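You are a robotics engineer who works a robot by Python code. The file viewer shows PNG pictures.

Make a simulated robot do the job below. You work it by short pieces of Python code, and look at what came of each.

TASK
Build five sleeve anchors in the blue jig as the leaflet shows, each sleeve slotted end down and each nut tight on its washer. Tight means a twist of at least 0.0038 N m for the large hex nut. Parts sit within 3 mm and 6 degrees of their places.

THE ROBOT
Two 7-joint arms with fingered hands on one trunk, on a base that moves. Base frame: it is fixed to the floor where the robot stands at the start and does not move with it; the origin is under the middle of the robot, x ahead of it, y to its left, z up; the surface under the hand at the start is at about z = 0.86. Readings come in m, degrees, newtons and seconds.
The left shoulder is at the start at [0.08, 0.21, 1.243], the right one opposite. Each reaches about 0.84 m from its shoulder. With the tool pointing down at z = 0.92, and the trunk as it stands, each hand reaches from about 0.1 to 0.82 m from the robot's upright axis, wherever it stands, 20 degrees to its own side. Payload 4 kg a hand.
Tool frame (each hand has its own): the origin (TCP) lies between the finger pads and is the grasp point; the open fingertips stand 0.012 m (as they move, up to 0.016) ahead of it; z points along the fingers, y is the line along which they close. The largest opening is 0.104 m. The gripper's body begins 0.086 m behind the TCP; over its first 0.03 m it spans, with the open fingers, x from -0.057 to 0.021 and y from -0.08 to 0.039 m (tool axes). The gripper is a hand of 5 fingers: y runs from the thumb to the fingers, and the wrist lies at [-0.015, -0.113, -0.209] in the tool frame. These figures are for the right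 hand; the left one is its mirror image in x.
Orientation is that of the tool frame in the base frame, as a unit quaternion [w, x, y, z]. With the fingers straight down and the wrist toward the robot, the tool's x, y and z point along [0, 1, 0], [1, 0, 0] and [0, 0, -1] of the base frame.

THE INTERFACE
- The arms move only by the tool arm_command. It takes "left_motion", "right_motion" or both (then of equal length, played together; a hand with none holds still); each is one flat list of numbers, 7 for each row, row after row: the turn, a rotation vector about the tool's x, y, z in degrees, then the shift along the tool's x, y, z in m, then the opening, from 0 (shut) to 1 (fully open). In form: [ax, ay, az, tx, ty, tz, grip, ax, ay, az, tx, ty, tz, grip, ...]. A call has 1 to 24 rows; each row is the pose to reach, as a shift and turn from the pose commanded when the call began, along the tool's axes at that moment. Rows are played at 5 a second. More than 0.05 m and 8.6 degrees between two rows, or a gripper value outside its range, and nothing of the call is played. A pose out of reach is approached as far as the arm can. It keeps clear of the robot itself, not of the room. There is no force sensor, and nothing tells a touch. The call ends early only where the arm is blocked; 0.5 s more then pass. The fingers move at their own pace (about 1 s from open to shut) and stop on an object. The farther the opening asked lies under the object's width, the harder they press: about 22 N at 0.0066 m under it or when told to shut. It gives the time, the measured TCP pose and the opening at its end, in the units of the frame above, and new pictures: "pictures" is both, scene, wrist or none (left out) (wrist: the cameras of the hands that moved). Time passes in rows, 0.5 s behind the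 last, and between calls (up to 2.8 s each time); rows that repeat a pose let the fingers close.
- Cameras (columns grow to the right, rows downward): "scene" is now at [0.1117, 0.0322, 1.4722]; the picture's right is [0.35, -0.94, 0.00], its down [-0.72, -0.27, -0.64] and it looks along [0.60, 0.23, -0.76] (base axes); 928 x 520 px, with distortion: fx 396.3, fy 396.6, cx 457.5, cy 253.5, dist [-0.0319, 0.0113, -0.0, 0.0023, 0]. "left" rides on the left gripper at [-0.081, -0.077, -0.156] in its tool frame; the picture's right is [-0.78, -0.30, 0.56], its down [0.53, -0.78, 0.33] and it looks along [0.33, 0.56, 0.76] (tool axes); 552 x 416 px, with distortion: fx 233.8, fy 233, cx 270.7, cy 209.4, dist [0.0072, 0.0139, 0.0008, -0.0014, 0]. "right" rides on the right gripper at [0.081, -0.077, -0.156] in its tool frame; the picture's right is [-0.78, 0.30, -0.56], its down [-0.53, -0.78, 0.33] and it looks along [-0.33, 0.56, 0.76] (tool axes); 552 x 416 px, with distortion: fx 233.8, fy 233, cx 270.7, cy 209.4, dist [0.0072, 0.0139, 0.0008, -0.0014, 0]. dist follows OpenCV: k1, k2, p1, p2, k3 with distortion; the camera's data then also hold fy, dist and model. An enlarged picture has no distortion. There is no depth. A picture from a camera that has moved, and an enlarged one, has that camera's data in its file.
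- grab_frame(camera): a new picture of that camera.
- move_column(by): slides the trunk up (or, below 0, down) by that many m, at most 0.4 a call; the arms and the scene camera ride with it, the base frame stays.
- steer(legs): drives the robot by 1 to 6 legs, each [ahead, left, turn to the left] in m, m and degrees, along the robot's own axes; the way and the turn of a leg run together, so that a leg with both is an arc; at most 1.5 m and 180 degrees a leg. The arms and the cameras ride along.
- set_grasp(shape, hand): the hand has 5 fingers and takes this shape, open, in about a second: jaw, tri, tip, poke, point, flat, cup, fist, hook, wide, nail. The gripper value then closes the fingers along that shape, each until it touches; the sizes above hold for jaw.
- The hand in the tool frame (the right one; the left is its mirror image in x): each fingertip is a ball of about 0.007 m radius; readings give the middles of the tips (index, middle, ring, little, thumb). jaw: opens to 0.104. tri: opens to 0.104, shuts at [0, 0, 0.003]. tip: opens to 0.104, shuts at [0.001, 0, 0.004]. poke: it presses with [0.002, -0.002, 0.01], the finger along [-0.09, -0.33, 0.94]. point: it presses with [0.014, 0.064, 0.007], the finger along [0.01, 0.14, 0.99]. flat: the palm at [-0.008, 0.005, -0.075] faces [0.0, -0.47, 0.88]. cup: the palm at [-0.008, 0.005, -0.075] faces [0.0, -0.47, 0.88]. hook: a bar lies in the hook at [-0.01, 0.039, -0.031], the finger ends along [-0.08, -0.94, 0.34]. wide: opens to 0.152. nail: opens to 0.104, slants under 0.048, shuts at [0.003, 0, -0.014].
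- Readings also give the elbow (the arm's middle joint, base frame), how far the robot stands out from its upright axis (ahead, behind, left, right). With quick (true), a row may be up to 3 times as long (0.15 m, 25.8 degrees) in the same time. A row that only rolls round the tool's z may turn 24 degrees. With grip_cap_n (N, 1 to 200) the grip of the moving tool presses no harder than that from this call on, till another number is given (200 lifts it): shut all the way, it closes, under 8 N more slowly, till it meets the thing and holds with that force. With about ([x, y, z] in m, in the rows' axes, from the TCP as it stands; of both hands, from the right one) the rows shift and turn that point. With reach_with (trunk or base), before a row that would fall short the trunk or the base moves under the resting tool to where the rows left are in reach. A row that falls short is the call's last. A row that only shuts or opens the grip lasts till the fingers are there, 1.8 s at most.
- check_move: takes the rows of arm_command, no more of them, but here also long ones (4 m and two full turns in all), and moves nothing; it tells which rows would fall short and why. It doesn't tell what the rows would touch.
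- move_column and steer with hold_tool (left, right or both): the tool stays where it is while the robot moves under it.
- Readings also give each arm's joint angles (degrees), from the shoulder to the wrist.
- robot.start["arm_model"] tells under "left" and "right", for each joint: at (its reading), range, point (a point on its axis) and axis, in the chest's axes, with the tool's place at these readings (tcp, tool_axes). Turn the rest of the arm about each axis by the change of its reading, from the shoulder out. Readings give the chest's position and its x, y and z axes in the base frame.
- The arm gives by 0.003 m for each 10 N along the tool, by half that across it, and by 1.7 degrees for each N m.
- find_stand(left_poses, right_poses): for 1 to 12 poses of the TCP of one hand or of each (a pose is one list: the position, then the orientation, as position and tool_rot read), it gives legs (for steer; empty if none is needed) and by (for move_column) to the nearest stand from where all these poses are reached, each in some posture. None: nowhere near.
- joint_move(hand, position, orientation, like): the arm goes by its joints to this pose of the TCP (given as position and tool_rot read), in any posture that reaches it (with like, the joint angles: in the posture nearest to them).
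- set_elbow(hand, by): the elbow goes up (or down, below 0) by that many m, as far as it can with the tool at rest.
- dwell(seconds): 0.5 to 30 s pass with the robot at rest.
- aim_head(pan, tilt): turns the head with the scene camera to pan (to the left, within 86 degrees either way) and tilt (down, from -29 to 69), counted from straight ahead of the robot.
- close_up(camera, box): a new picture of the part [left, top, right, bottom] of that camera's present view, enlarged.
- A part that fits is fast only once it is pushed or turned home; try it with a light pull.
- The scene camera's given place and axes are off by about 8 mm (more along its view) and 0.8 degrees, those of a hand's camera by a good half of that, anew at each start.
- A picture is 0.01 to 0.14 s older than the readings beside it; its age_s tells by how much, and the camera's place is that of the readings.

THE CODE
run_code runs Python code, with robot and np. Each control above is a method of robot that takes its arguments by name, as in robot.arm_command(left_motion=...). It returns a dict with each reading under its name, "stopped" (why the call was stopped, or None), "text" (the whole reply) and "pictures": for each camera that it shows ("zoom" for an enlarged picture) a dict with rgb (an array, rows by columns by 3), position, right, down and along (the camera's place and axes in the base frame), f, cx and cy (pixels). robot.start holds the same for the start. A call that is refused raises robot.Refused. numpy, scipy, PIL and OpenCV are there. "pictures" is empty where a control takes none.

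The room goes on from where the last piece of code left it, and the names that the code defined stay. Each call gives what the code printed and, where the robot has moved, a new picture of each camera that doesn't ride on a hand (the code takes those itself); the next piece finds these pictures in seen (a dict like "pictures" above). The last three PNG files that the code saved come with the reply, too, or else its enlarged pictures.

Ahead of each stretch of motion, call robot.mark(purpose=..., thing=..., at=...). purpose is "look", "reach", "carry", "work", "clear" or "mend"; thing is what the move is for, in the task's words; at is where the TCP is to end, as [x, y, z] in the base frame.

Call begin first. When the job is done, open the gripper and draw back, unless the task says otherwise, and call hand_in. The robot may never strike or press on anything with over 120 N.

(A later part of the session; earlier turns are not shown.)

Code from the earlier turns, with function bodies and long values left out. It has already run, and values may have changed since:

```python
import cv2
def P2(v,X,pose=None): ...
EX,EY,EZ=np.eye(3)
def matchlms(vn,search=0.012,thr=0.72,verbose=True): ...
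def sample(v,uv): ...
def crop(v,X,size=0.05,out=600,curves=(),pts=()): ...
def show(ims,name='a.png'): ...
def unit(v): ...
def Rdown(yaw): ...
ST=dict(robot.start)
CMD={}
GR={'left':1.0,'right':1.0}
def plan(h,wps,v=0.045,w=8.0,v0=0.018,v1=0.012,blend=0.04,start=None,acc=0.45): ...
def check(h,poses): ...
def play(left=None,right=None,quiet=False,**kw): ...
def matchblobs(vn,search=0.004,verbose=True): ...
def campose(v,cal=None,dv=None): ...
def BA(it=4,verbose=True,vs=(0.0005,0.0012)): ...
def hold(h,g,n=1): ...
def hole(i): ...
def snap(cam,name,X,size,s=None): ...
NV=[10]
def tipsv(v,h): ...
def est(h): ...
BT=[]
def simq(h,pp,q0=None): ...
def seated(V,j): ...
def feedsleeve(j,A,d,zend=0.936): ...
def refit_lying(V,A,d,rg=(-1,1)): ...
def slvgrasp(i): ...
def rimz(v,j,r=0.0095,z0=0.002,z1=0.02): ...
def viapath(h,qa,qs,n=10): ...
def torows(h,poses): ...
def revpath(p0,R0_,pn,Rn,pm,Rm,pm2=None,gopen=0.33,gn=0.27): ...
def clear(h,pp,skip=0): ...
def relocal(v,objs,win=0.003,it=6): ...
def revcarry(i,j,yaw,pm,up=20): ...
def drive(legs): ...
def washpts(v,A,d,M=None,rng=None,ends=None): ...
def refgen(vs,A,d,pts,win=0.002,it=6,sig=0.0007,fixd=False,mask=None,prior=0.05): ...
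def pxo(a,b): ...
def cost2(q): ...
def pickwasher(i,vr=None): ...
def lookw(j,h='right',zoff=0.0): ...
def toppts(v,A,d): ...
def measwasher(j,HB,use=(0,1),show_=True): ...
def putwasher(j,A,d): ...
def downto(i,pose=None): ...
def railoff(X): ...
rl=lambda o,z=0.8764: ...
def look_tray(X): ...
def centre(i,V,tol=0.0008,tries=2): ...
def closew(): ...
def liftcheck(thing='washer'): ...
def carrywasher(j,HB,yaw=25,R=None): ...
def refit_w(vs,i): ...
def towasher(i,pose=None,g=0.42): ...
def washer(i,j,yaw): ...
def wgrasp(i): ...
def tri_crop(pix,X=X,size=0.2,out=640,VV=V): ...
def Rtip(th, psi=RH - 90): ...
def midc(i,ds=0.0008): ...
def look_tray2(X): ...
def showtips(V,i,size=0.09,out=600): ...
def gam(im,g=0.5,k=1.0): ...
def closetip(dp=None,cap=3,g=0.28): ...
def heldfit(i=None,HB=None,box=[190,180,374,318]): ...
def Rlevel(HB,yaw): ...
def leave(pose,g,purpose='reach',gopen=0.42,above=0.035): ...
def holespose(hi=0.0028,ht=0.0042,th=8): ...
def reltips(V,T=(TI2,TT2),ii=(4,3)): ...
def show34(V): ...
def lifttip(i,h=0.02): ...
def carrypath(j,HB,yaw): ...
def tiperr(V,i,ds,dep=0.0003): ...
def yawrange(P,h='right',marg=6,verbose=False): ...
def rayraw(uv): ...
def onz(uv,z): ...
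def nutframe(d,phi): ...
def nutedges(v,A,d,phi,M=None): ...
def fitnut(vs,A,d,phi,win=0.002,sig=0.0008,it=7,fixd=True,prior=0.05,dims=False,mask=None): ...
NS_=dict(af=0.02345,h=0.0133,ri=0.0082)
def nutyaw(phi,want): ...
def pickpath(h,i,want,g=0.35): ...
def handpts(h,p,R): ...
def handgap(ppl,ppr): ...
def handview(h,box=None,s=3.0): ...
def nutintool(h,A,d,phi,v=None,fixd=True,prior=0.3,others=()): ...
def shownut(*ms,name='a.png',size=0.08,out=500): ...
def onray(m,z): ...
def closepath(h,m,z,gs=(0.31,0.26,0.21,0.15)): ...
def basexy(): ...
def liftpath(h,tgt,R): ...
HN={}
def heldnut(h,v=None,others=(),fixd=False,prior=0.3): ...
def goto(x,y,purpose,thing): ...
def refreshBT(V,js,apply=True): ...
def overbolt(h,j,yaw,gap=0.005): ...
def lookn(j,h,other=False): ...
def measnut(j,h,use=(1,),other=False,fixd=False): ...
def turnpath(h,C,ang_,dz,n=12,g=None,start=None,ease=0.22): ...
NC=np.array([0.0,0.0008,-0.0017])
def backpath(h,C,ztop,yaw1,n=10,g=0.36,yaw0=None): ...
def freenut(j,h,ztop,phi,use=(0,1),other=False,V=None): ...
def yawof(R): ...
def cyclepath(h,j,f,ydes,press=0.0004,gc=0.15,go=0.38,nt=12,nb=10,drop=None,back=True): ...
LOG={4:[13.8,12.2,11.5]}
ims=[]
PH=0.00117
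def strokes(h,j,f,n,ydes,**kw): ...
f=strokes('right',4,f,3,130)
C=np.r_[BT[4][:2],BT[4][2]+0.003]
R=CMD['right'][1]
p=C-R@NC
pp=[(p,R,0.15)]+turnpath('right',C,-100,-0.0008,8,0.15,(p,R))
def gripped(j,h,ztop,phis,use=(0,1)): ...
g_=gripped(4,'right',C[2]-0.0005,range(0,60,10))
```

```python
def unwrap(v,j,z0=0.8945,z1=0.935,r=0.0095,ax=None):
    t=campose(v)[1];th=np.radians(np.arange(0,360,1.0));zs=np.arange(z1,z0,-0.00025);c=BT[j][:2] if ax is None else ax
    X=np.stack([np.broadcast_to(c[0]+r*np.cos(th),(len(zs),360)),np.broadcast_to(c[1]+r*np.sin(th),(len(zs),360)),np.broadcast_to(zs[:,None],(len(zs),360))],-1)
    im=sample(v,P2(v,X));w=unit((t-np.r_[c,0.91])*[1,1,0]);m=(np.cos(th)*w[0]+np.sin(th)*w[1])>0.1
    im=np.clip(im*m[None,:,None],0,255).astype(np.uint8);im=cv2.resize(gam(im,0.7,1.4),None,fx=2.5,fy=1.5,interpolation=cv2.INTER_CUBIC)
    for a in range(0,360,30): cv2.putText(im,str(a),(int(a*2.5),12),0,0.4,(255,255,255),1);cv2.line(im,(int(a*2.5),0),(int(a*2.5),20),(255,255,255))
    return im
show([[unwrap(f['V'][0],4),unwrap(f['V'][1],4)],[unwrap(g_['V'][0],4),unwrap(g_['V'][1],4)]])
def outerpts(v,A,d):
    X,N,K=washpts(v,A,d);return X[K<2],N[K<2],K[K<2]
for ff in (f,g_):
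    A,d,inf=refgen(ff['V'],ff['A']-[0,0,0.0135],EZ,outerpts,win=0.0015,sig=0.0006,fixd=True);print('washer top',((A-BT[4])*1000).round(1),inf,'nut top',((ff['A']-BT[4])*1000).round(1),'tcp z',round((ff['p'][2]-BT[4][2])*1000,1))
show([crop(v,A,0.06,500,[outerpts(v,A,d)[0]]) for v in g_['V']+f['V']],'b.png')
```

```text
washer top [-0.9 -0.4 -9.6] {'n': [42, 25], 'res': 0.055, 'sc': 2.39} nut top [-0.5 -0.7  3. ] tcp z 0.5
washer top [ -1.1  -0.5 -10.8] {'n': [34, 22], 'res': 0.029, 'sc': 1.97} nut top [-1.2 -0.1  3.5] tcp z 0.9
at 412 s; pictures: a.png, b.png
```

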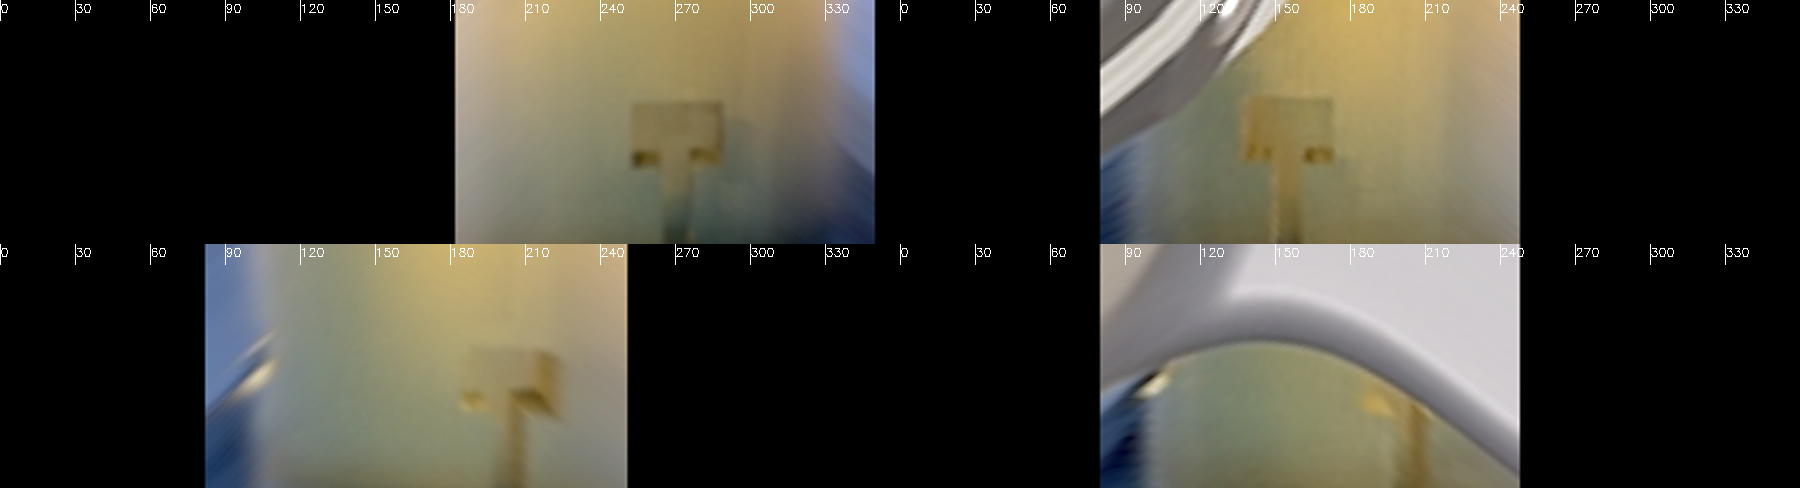

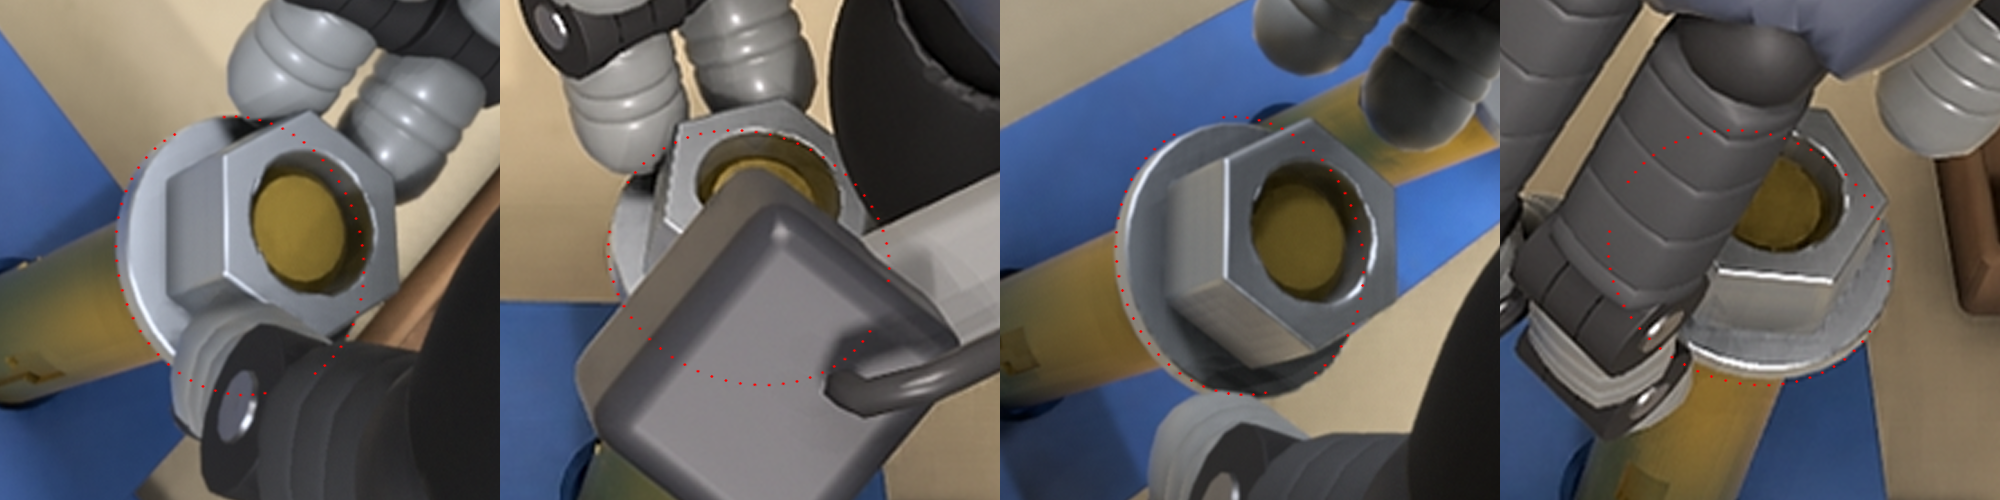

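```python
p0,R0_=CMD['right'];p1=p0-[0,0,0.0015]
pp=[(p1,R0_,0.15)]+turnpath('right',BT[4],-45,-0.0003,5,0.15,(p1,R0_))
play(right=pp,grip_cap_n=8)
g2=gripped(4,'right',BT[4][2]+0.003,range(0,60,10),use=(0,))
print('tcp z',(g2['p'][2]-BT[4][2])*1000,'cmd',(CMD['right'][0][2]-BT[4][2])*1000)
show([[unwrap(g_['V'][0],4),unwrap(g_['V'][1],4)],[unwrap(g2['V'][0],4),unwrap(g2['V'][1],4)]],'b.png')
```

```text
right t 413.2 p [ 0.5682 -0.0569  0.9747] off mm [-0.2 -1.   0.4] deg [ 0.07 -0.09 -0.09] grip 0.0193 q [21.1, 14.2, -51.6, 90.2, -15.6, -72.9, 47.8]
nut top vs bolt top [-3.3  3.2 10.1] phi 22.5 hand yaw -15.1 spin -22.4 {'n': [36], 'res': 0.053, 'sc': 1.49} width 0.0193
tcp z -0.05889001247183501 cmd -1.2999999999999678
at 413 s; pictures: scene, a.png, b.png
```

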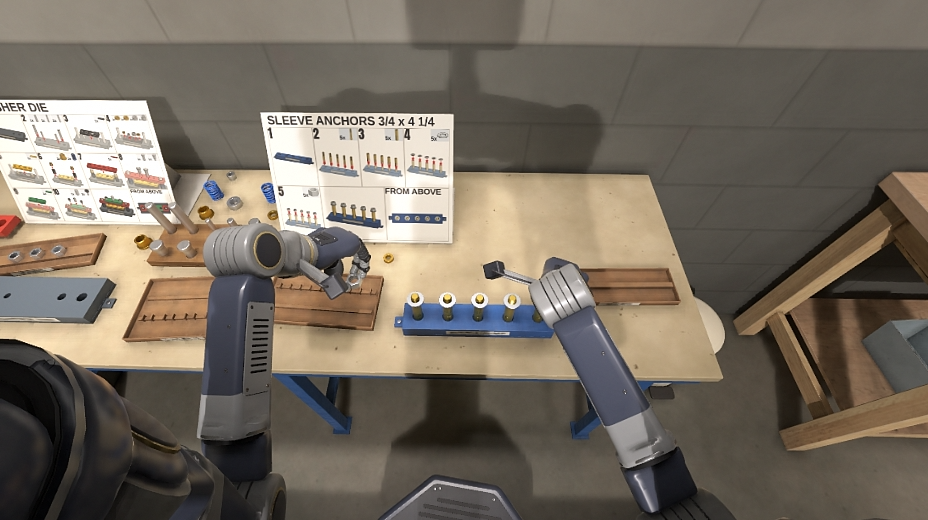

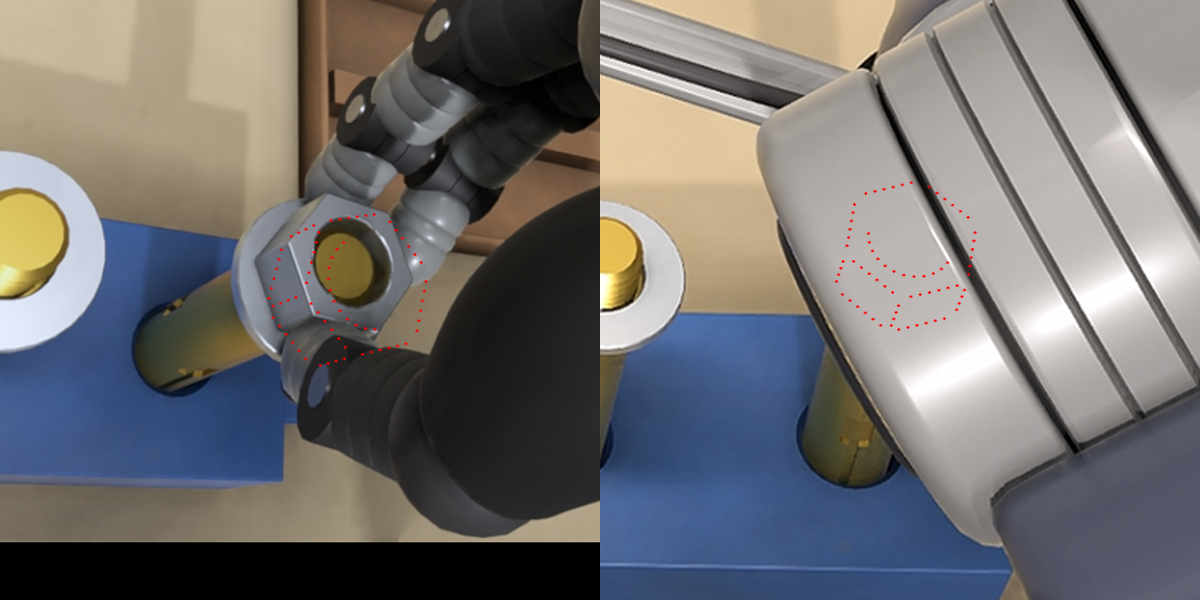

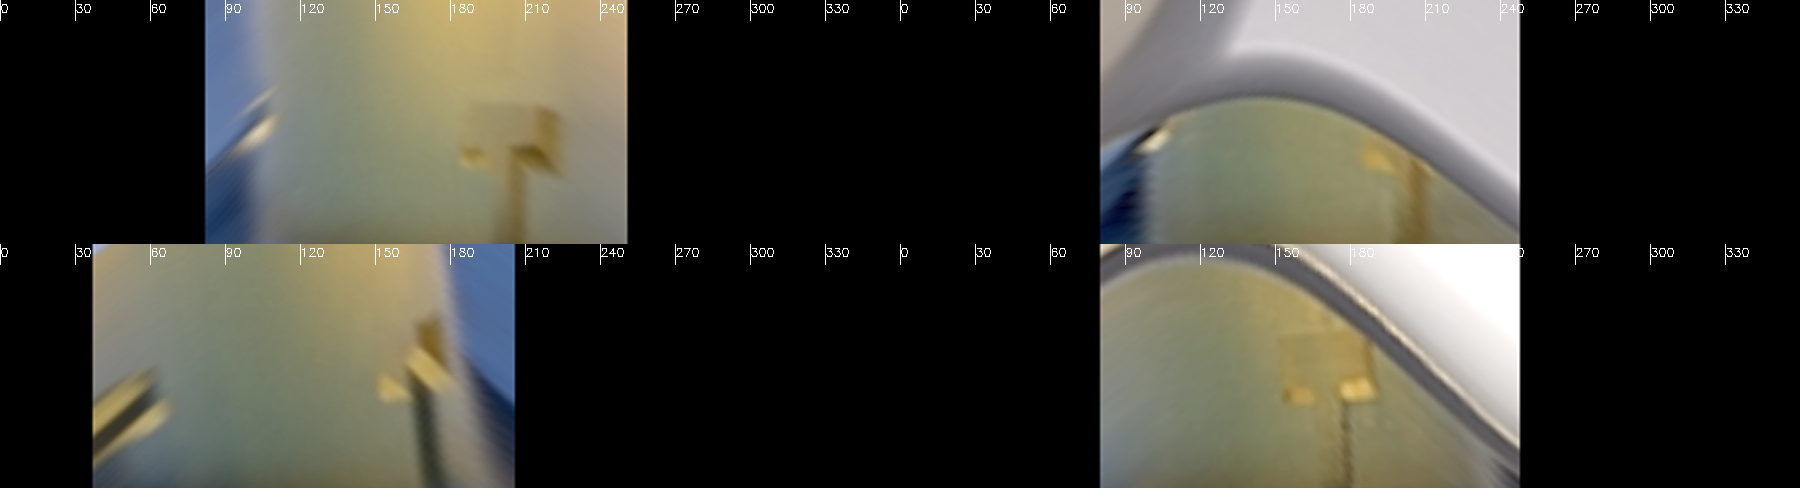

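```python
ml=heldnut('left');HN['left']=(ml['t'],ml['R'].T@nutframe(ml['d'],ml['phi']))
P_=BT[0]+[0,0,0.012]
for y0 in(50,60):
    pp=plan('left',[(P_,Rdown(y0))])+[(P_,Rdown(y),0.15) for y in np.linspace(y0,y0-185,13)[1:]]
    q=simq('left',pp);print(y0,q[-13].round(),q[-7].round(),q[-1].round(),check('left',pp)[:30])
bs=basexy();p0,R0_=CMD['right'];pr=np.array([0.545,-0.10,1.045])
ppr=plan('right',[(p0+[0,0,0.03],R0_),(pr,Rdown(52))],v=0.03,v0=0.012,v1=0.012,start=(p0,R0_,0.38))
ppl,pt=overbolt('left',0,50)
ppr=[(p0,R0_,0.38)]+ppr;ppl=hold('left',GR['left'])+ppl
print(len(ppl),len(ppr),handgap(ppl,ppr),clear('left',ppl[:-4]))
robot.mark(purpose='clear',thing='hex nut',at=list(pr));play(right=ppr[:1],quiet=True)
robot.mark(purpose='carry',thing='hex nut',at=list(pt));play(left=ppl[1:],right=ppr[1:],grip_cap_n=6)
m=measnut(0,'left',use=(2,),other=True)
```

```text
left nut in tool [-2.7  0.9 -1.5] axis [0.3 0.6] spin -10.5 {'n': [64], 'res': 0.027, 'sc': 3.25} width 0.0184
50 [ 22.  22. -62.  89. -18. -99.  86.] [ 63.  21. -76.  94.  38. -66. -29.] [  28.   56.  -75.   51.   88.  -94. -114.] every row is in reach
left fin
60 [  16.   25.  -58.   85.  -16. -105.   96.] [ 64.  15. -75.  97.  27. -66. -20.] [  32.   53.  -73.   56.   87.  -91. -105.] every row is in reach
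left fin
14 12 0.094 {'bolts': 0.022, 'leaf': 0.242, 'table': 0.179}
left t 418.3 p [0.5384 0.1914 0.9946] off mm [0.8 0.1 2.1] deg [-0.11  0.04 -0.22] grip 0.0176 q [21.6, 19.9, -60.4, 91.3, -20.1, -99.4, 84.6]
right t 418.3 p [ 0.5446 -0.1007  1.0456] off mm [-0.4 -0.7  0.6] deg [ 0.11 -0.04 -0.15] grip 0.0395 q [46.3, 23.8, -51.5, 96.0, 44.2, -82.0, -40.3]
left nut in tool [-3.1  1.3 -1. ] axis [0.8 0.9] spin -9.8 {'n': [73, 36], 'res': 0.04, 'sc': 2.66} width 0.0176
bottom vs bolt top [ 0.8 -0.9  5.6] tilt [-0.   1.3] phi 40.0
at 418 s; pictures: scene, a.png
```

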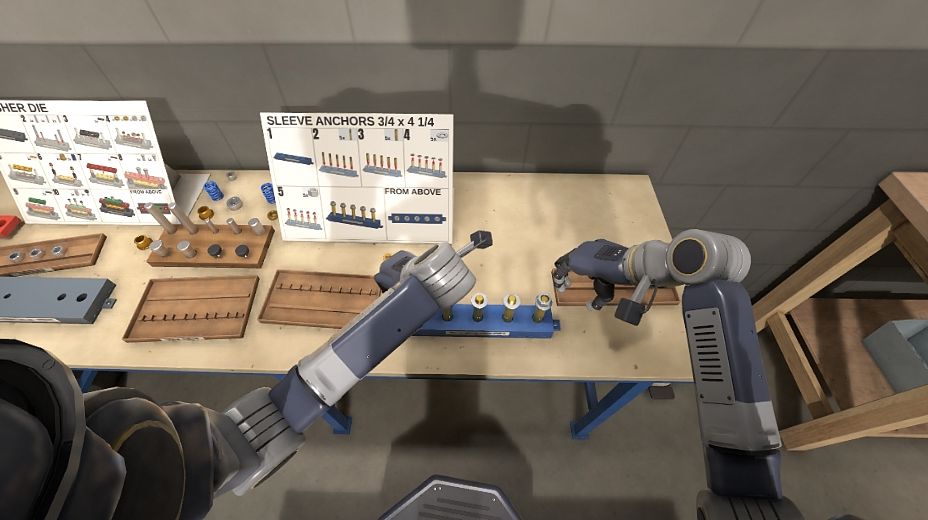

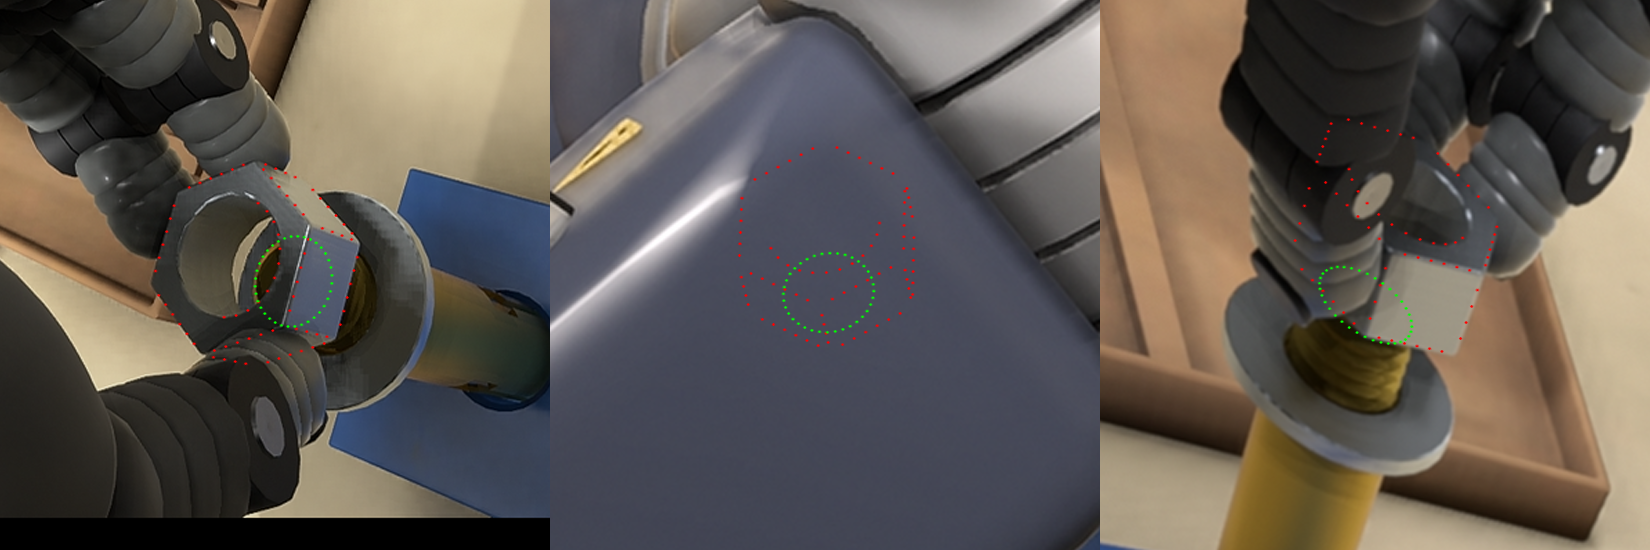

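```python
def checknut(j,cams=('scene','right','left'),zt=0.003):
    NV[0]+=1;V=[]
    for c in cams:
        try:
            v=snap(c,f'{c[0].upper()}{NV[0]}',BT[j],0.2,6.0 if c=='scene' else 4.0);matchlms(v['name'],0.004,0.78,False);matchblobs(v['name'],0.003,False);V.append(v)
        except Exception as e: print(c,e)
    BA(it=3,verbose=False)
    bb=max([fitnut(V,BT[j]+[dx,dy,zt],EZ,ph,win=0.002,sig=0.0008,fixd=True) for ph in range(0,60,15) for dx,dy in((0,0),(0.002,0),(-0.002,0),(0,0.002),(0,-0.002))],key=lambda x:x[3]['sc'])
    A,d,ph,inf=fitnut(V,*bb[:3],win=0.0015,sig=0.0004,fixd=False)
    print(j,'nut top vs bolt top',((A-BT[j])*1000).round(1),'tilt',np.degrees(d[:2]).round(1),'phi',round(ph%60,1),inf)
    return V,A,d,ph
V4,A,d,ph=checknut(4,('scene','right'));show([crop(v,BT[4]-[0,0,0.02],0.12,600,[nutedges(v,A,d,ph)[0]]) for v in V4],'b.png')
def seatnut(h,j,m,press=0.0023):
    HN[h]=(m['t'],m['R'].T@nutframe(m['d'],m['phi']));CMD[h]=(m['p'],CMD[h][1]);p0,R0_=CMD[h]
    e=m['A']-m['d']*NS_['h']-BT[j];p1=p0-e*[0.7,0.7,0]-[0,0,max(0.001,e[2]-0.003)];p2=p0-e*[0.8,0.8,1]-[0,0,press]
    robot.mark(purpose='carry',thing='hex nut',at=list(p2))
    play(**{h:plan(h,[(p1,R0_),(p2,R0_)],v=0.003,v0=0.003,v1=0.002,blend=0.001)})
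seatnut('left',0,m)
m=measnut(0,'left',use=(2,),other=True);print('tcp vs cmd',((m['p']-CMD['left'][0])*1000).round(1))
```

```text
4 nut top vs bolt top [-1.  -0.1  3.2] tilt [-0.2  0. ] phi 2.3 {'n': [75, 64], 'res': 0.023, 'sc': 3.89}
left t 419.2 p [0.5383 0.1923 0.9873] off mm [1.1 0.9 1.6] deg [-0.12 -0.32 -0.23] grip 0.0174 q [22.0, 19.1, -60.5, 90.6, -20.8, -98.1, 84.9]
left nut in tool [-3.   1.2 -1.8] axis [-0.2  0.7] spin -10.1 {'n': [70, 34], 'res': 0.049, 'sc': 2.61} width 0.0174
bottom vs bolt top [-0.2 -0.2  0.5] tilt [0.4 0.6] phi 39.8
tcp vs cmd [-0.1 -0.2  2. ]
at 419 s; pictures: scene, b.png, a.png
```

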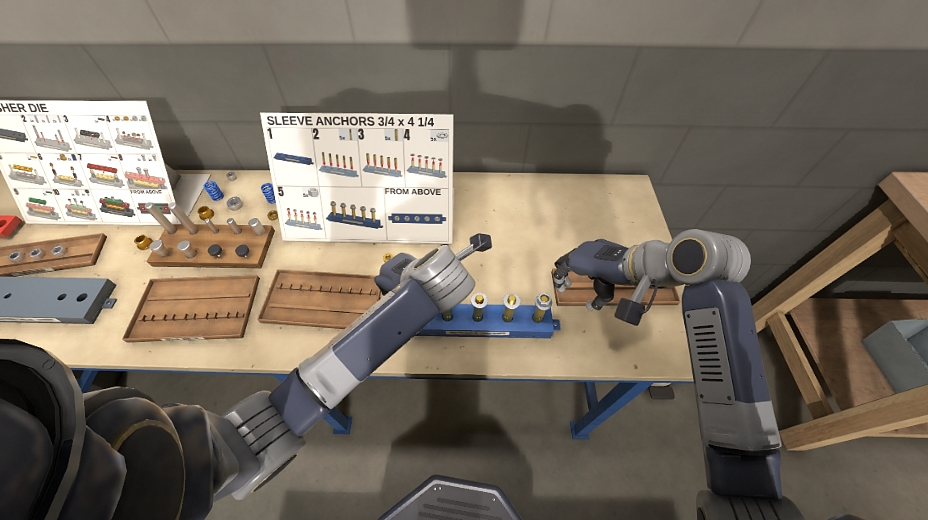

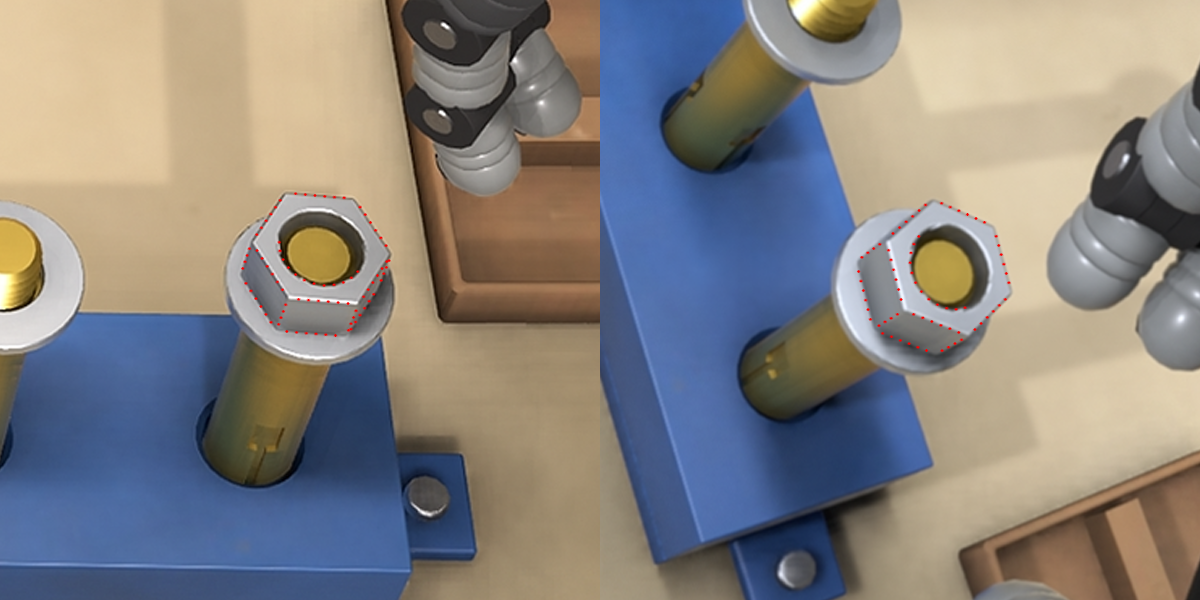

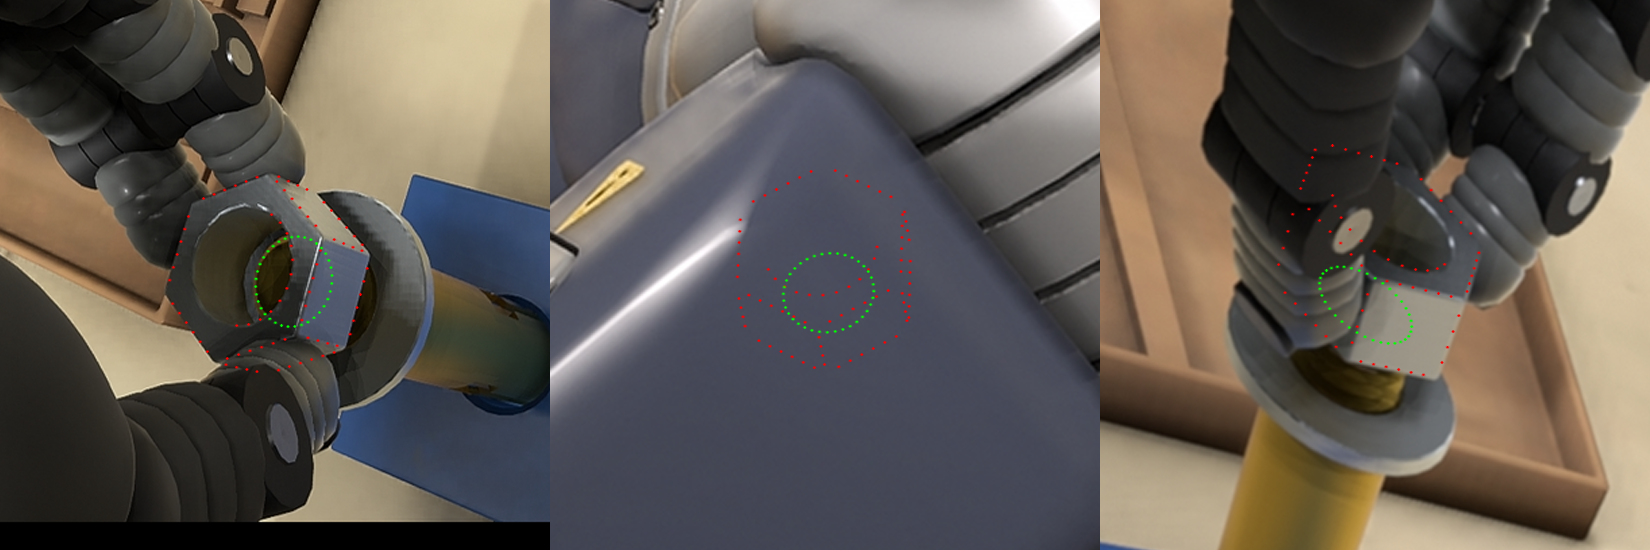

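```python
show([[unwrap(V4[0],4),unwrap(V4[1],4)]],'b.png')
def firststroke(h,j,m,ydes):
    robot.mark(purpose='work',thing='hex nut',at=list(BT[j]+[0,0,0.01]))
    y=yawof(CMD[h][1]);yn=nutyaw(m['phi'],y);a=180+float(np.clip(yn-ydes,-6,6))
    pp=turnpath(h,BT[j],-a,-0.0008,13)
    keep=CMD[h];CMD[h]=pp[-1][:2];pp+=backpath(h,BT[j],BT[j][2]+0.0125,ydes,10,0.38,y-a);CMD[h]=keep
    play(**{h:pp});return m['phi']-a+180
ph=firststroke('left',0,m,44)
f=freenut(0,'left',BT[0][2]+0.0125,ph,use=(0,2),other=True);LOG[0]=[13.8,float(round((f['A'][2]-BT[0][2])*1000,1))]
```

```text
left t 425.2 p [0.5407 0.1888 0.9858] off mm [ 1.  -0.9 -0.7] deg [ 0.27 -0.24  0.11] grip 0.0391 q [23.6, 16.9, -60.2, 91.9, -22.2, -93.8, 78.6]
nut top vs bolt top [-0.5 -0.1 12.6] tilt [-0.2  0.6] phi 38.9 {'n': [76, 45], 'res': 0.032, 'sc': 3.28} in tool [ 1.2  0.6 -2.5] tcp-cmd [ 0.5 -0.9 -0.6]
at 425 s; pictures: scene, b.png, a.png
```

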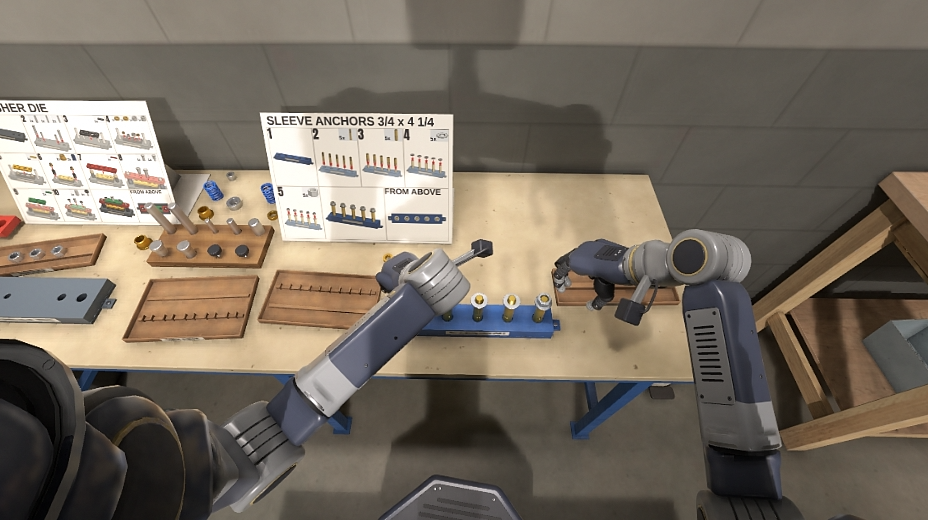

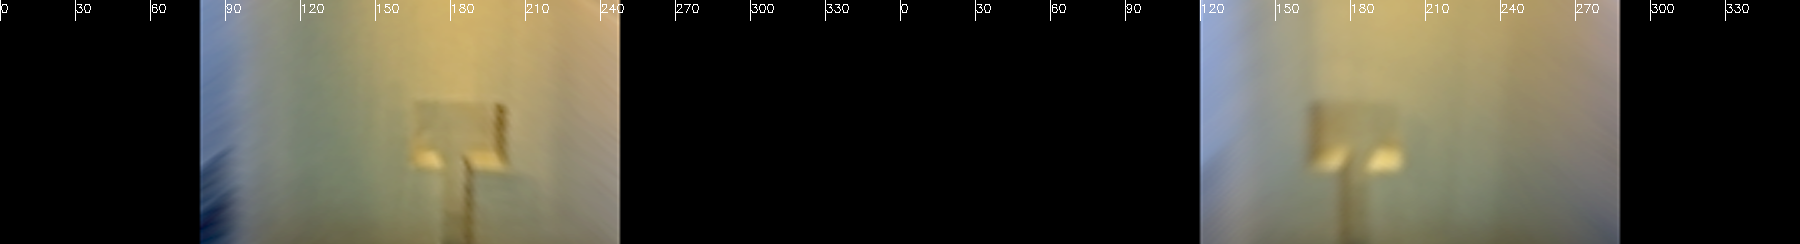

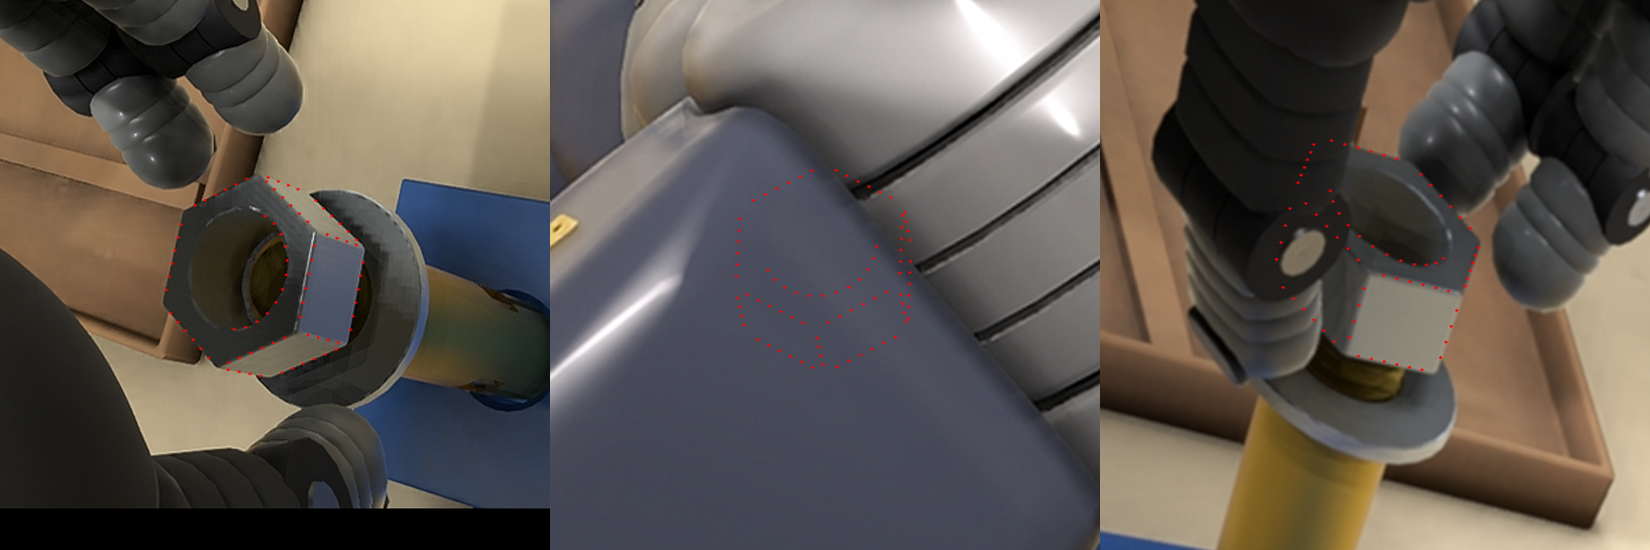

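```python
def strokes(h,j,f,n,ydes,use=(0,1),other=False,**kw):
    ims=[]
    for k in range(n):
        pp=cyclepath(h,j,f,ydes,**kw);play(**{h:pp},quiet=True);print('yaw',round(yawof(CMD[h][1]),1),ST[h+'_joint angles'],end=' ')
        f=freenut(j,h,f['A'][2]-kw.get('drop',PH),f['phi']-2,use=use,other=other);LOG[j].append(float(round((f['A'][2]-BT[j][2])*1000,1)))
        ims.append([crop(f['V'][i],BT[j]+[0,0,-0.02],0.12,400,[nutedges(f['V'][i],f['A'],f['d'],f['phi'])[0]]) for i in use])
        if (len(LOG[j])>2 and LOG[j][-1]>LOG[j][-3]-1.0) or np.linalg.norm(f['A'][:2]-BT[j][:2])>0.003 or LOG[j][-1]<3.7: break
    print(LOG[j]);ims=ims[-4:];show([[r[0] for r in ims],[r[1] for r in ims]]);return f
f=strokes('left',0,f,4,44,use=(0,2),other=True)
```

```text
yaw 44.0 [24.9, 17.4, -62.1, 92.0, -21.6, -93.8, 79.3] nut top vs bolt top [-1.6 -0.3 11.6] tilt [-0.5  0.5] phi 42.0 {'n': [75, 44], 'res': 0.019, 'sc': 3.48} in tool [ 2.  -0.1 -2.1] tcp-cmd [ 0.5 -1.1 -0.3]
yaw 44.0 [25.0, 17.2, -62.0, 91.9, -21.7, -93.7, 79.2] nut top vs bolt top [-1.5 -0.2 10.6] tilt [-0.2  0.3] phi 10.9 {'n': [68, 47], 'res': 0.035, 'sc': 3.46} in tool [ 1.2 -0.1 -1.2] tcp-cmd [ 0.  -0.5  0.7]
yaw 56.9 [14.5, 21.0, -54.5, 86.1, -20.5, -101.8, 92.1] nut top vs bolt top [-1.4 -0.2  9.2] tilt [-0.9  0.4] phi 4.1 {'n': [71, 31], 'res': 0.021, 'sc': 3.24} in tool [ 0.7  0.5 -3.1] tcp-cmd [-0.7 -0.3 -1.7]
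yaw 50.1 [19.4, 18.9, -58.1, 88.9, -21.5, -97.4, 85.4] nut top vs bolt top [-1.8 -0.3  8.5] tilt [-0.8  0.3] phi 19.0 {'n': [70, 43], 'res': 0.032, 'sc': 3.41} in tool [ 2.2  0.4 -2.1] tcp-cmd [ 0.1 -1.4  0.2]
[13.8, 12.6, 11.6, 10.6, 9.2, 8.5]
at 453 s; pictures: scene, a.png
```

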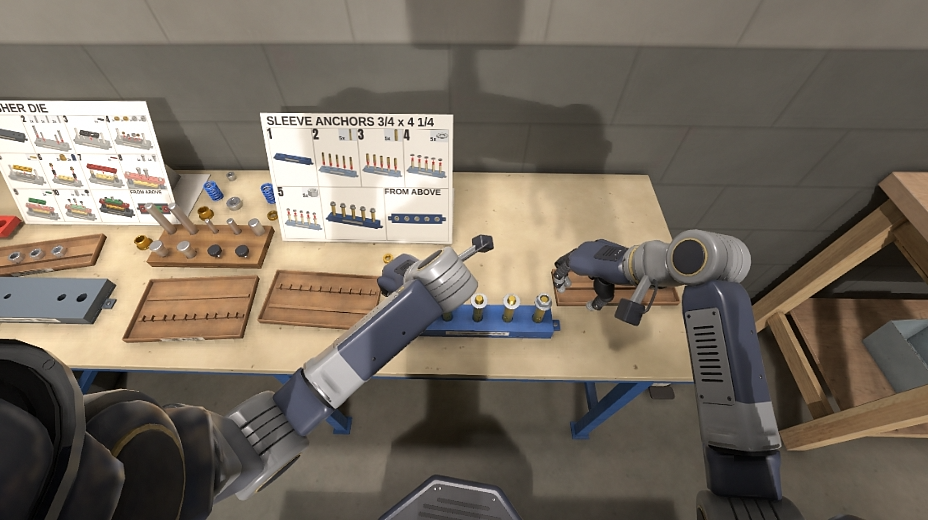

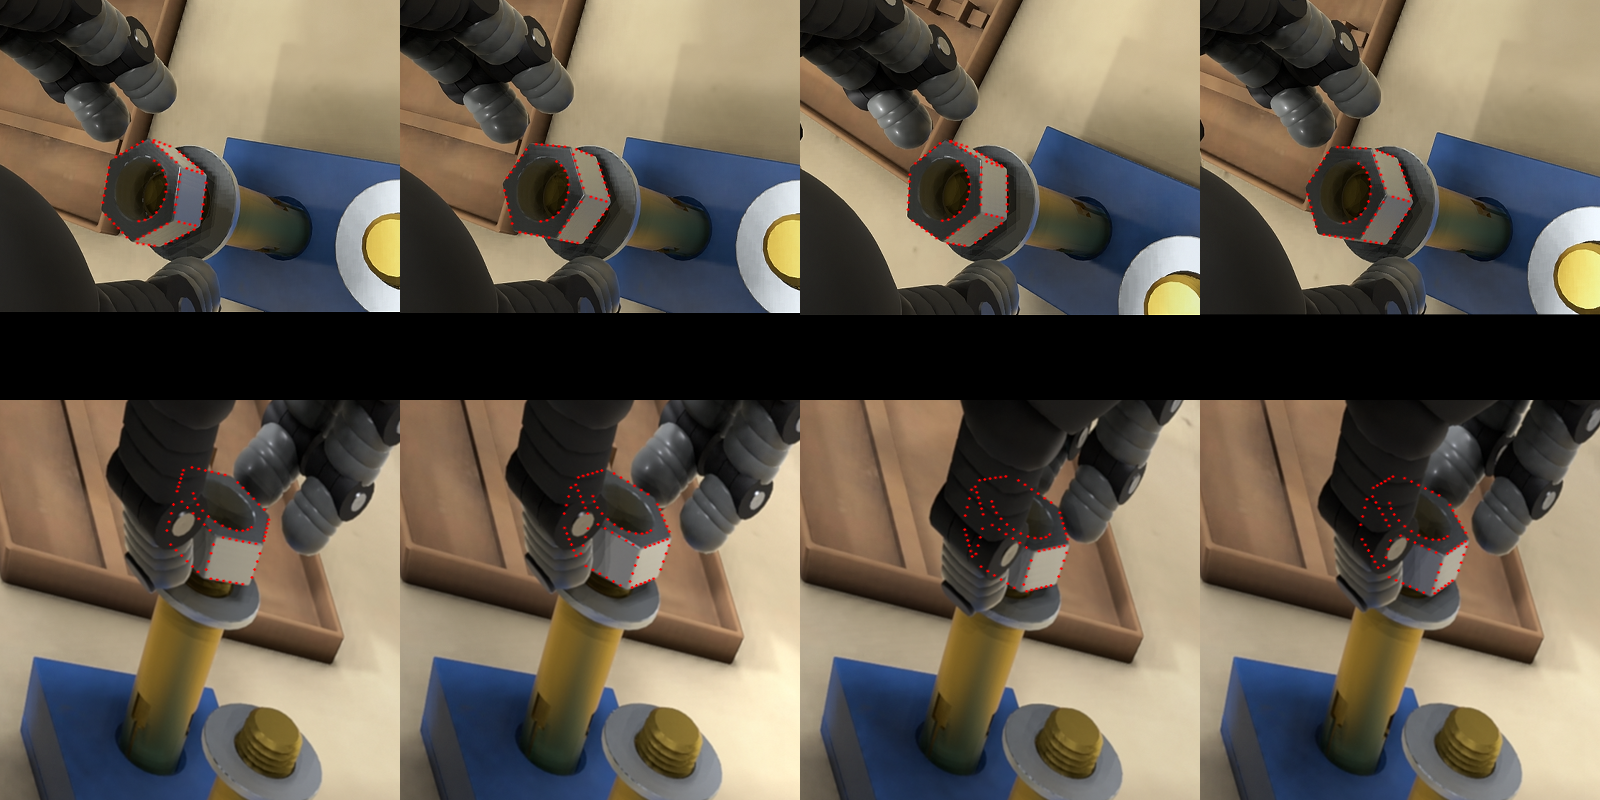

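```python
for j in range(5): print(j,((BT[j][:2]-hole(j)[:2])*1000).round(1))
print('nut0 vs hole',((f['A'][:2]-hole(0)[:2])*1000).round(1))
def cyclepath(h,j,f,ydes,press=0.0004,gc=0.15,go=0.40,nt=12,nb=10,drop=None,back=True):
    C=f['A'].copy();y=yawof(CMD[h][1]);y=y+360*np.round((ydes-y)/360);yn=nutyaw(f['phi'],y)
    drop=PH if drop is None else drop
    R=Rdown(y);p=C-R@NC;a=180+np.clip(y-ydes,-8,8)+3
    pp=[(p,R,gc)]+turnpath(h,C,-a,-drop-press,nt,gc,(p,R))
    if back:
        keep=CMD[h];CMD[h]=pp[-1][:2];pp+=backpath(h,C,C[2]-drop,y-a+183,nb,go,y-a);CMD[h]=keep
    return pp
f=strokes('left',0,f,4,50,use=(0,2),other=True)
```

```text
0 [1.  0.2]
1 [ 0.6 -0.5]
2 [ 0.2 -0.4]
3 [ 0.7 -0.5]
4 [0.2 0. ]
nut0 vs hole [-0.9 -0. ]
yaw 50.0 [20.2, 18.7, -59.0, 89.1, -21.5, -97.6, 85.5] nut top vs bolt top [-1.7 -0.   7.1] tilt [-0.4  0.2] phi 16.3 {'n': [69, 49], 'res': 0.03, 'sc': 3.5} in tool [-0.3  1.1 -2.3] tcp-cmd [-0.3  0.2 -0.9]
yaw 50.0 [20.7, 19.0, -60.2, 88.8, -21.3, -97.4, 86.2] nut top vs bolt top [-1.7 -0.1  6.1] tilt [-0.3  0.2] phi 9.1 {'n': [68, 44], 'res': 0.028, 'sc': 3.26} in tool [ 0.3  1.9 -2.4] tcp-cmd [-0.5 -1.2 -0.6]
yaw 50.0 [21.2, 19.1, -60.7, 89.0, -21.0, -97.4, 86.4] nut top vs bolt top [-1.8 -0.   4.9] tilt [-0.1  0. ] phi 57.7 {'n': [70, 44], 'res': 0.034, 'sc': 3.0} in tool [ 0.5  1.9 -1.7] tcp-cmd [-0.4 -1.1 -0.1]
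yaw 50.0 [21.1, 18.6, -59.9, 88.6, -21.2, -96.4, 85.8] nut top vs bolt top [-1.9 -0.   3.9] tilt [0.3 0. ] phi 57.8 {'n': [69, 38], 'res': 0.042, 'sc': 2.55} in tool [-0.2  0.7 -3.6] tcp-cmd [-0.2  0.2 -1.6]
[13.8, 12.6, 11.6, 10.6, 9.2, 8.5, 7.1, 6.1, 4.9, 3.9]
at 480 s; pictures: scene, a.png
```

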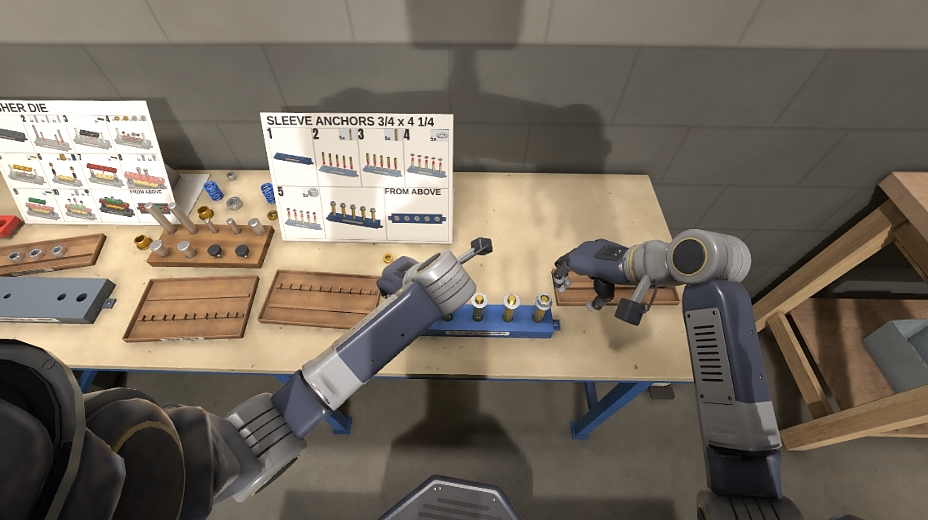

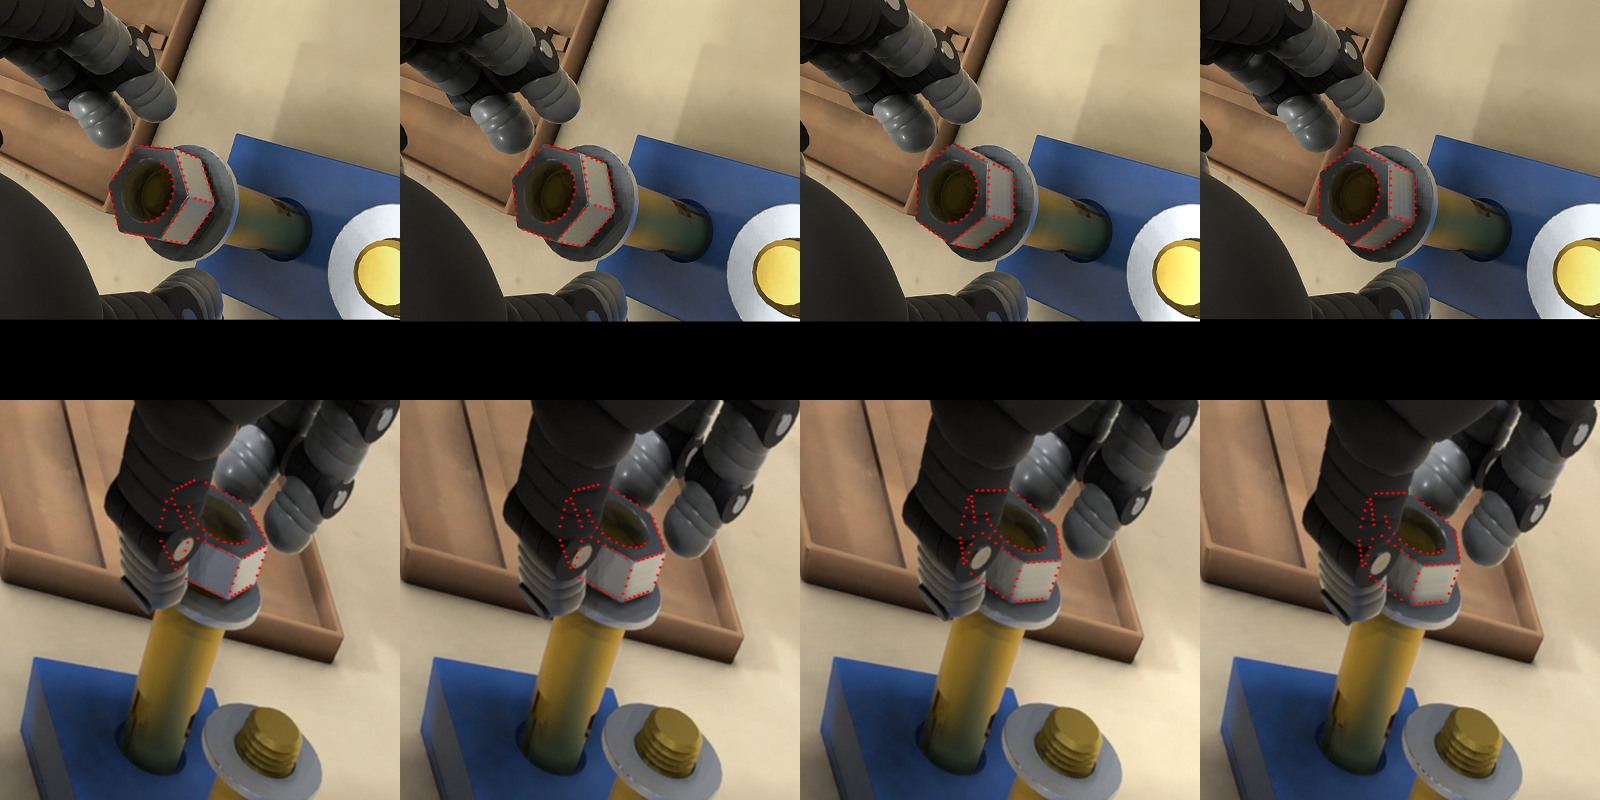

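```python
def finalstroke(h,j,f,a,zs=0.0031,press=0.0016,n=None):
    C=f['A'].copy();R=CMD[h][1];zerr=f['p'][2]-CMD[h][0][2];p=C-R@NC+[0,0,0.0008-0.5*min(zerr,0)]
    pp=[(p,R,0.15)]+turnpath(h,C,-a,(BT[j][2]+zs-C[2])-press,n or int(np.ceil(a/14)),0.15,(p,R))
    txt=check(h,pp);assert txt.startswith('every'),txt
    play(**{h:pp},grip_cap_n=7)
f0=f;finalstroke('left',0,f,200)
V=lookn(0,'left',True)
bb=max([fitnut(V,f['A']+[dx,dy,-0.0008],EZ,ph,win=0.002,sig=0.0008,fixd=True) for ph in range(0,60,15) for dx,dy in((0,0),(0.002,0),(-0.002,0),(0,0.002),(0,-0.002))],key=lambda x:x[3]['sc'])
print(((bb[0]-BT[0])*1000).round(1),bb[2]%60,bb[3],'tcp z',(tipsv(V[0],'left')[1][2]-BT[0][2])*1000,(CMD['left'][0][2]-BT[0][2])*1000)
show([crop(v,BT[0]-[0,0,0.02],0.12,550,[nutedges(v,*bb[:3])[0]]) for v in V])
ax=f['A'][:2];show([[unwrap(f0['V'][0],0,ax=ax),unwrap(f0['V'][2],0,ax=ax)],[unwrap(V[1],0,ax=ax),unwrap(V[2],0,ax=ax)]],'b.png')
```

```text
left t 483.5 p [0.541  0.1905 0.9773] off mm [ 2.  -0.2  0.2] deg [-0.08  0.31  0.25] grip 0.0182 q [20.4, 53.9, -66.8, 45.1, 78.4, -102.2, -127.5]
[ 1.  -1.6  3.2] 51.024240403964626 {'n': [58, 13, 62], 'res': 0.05, 'sc': 2.15} tcp z 0.8968241050335557 1.4113628946333945
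at 483 s; pictures: scene, a.png, b.png
```

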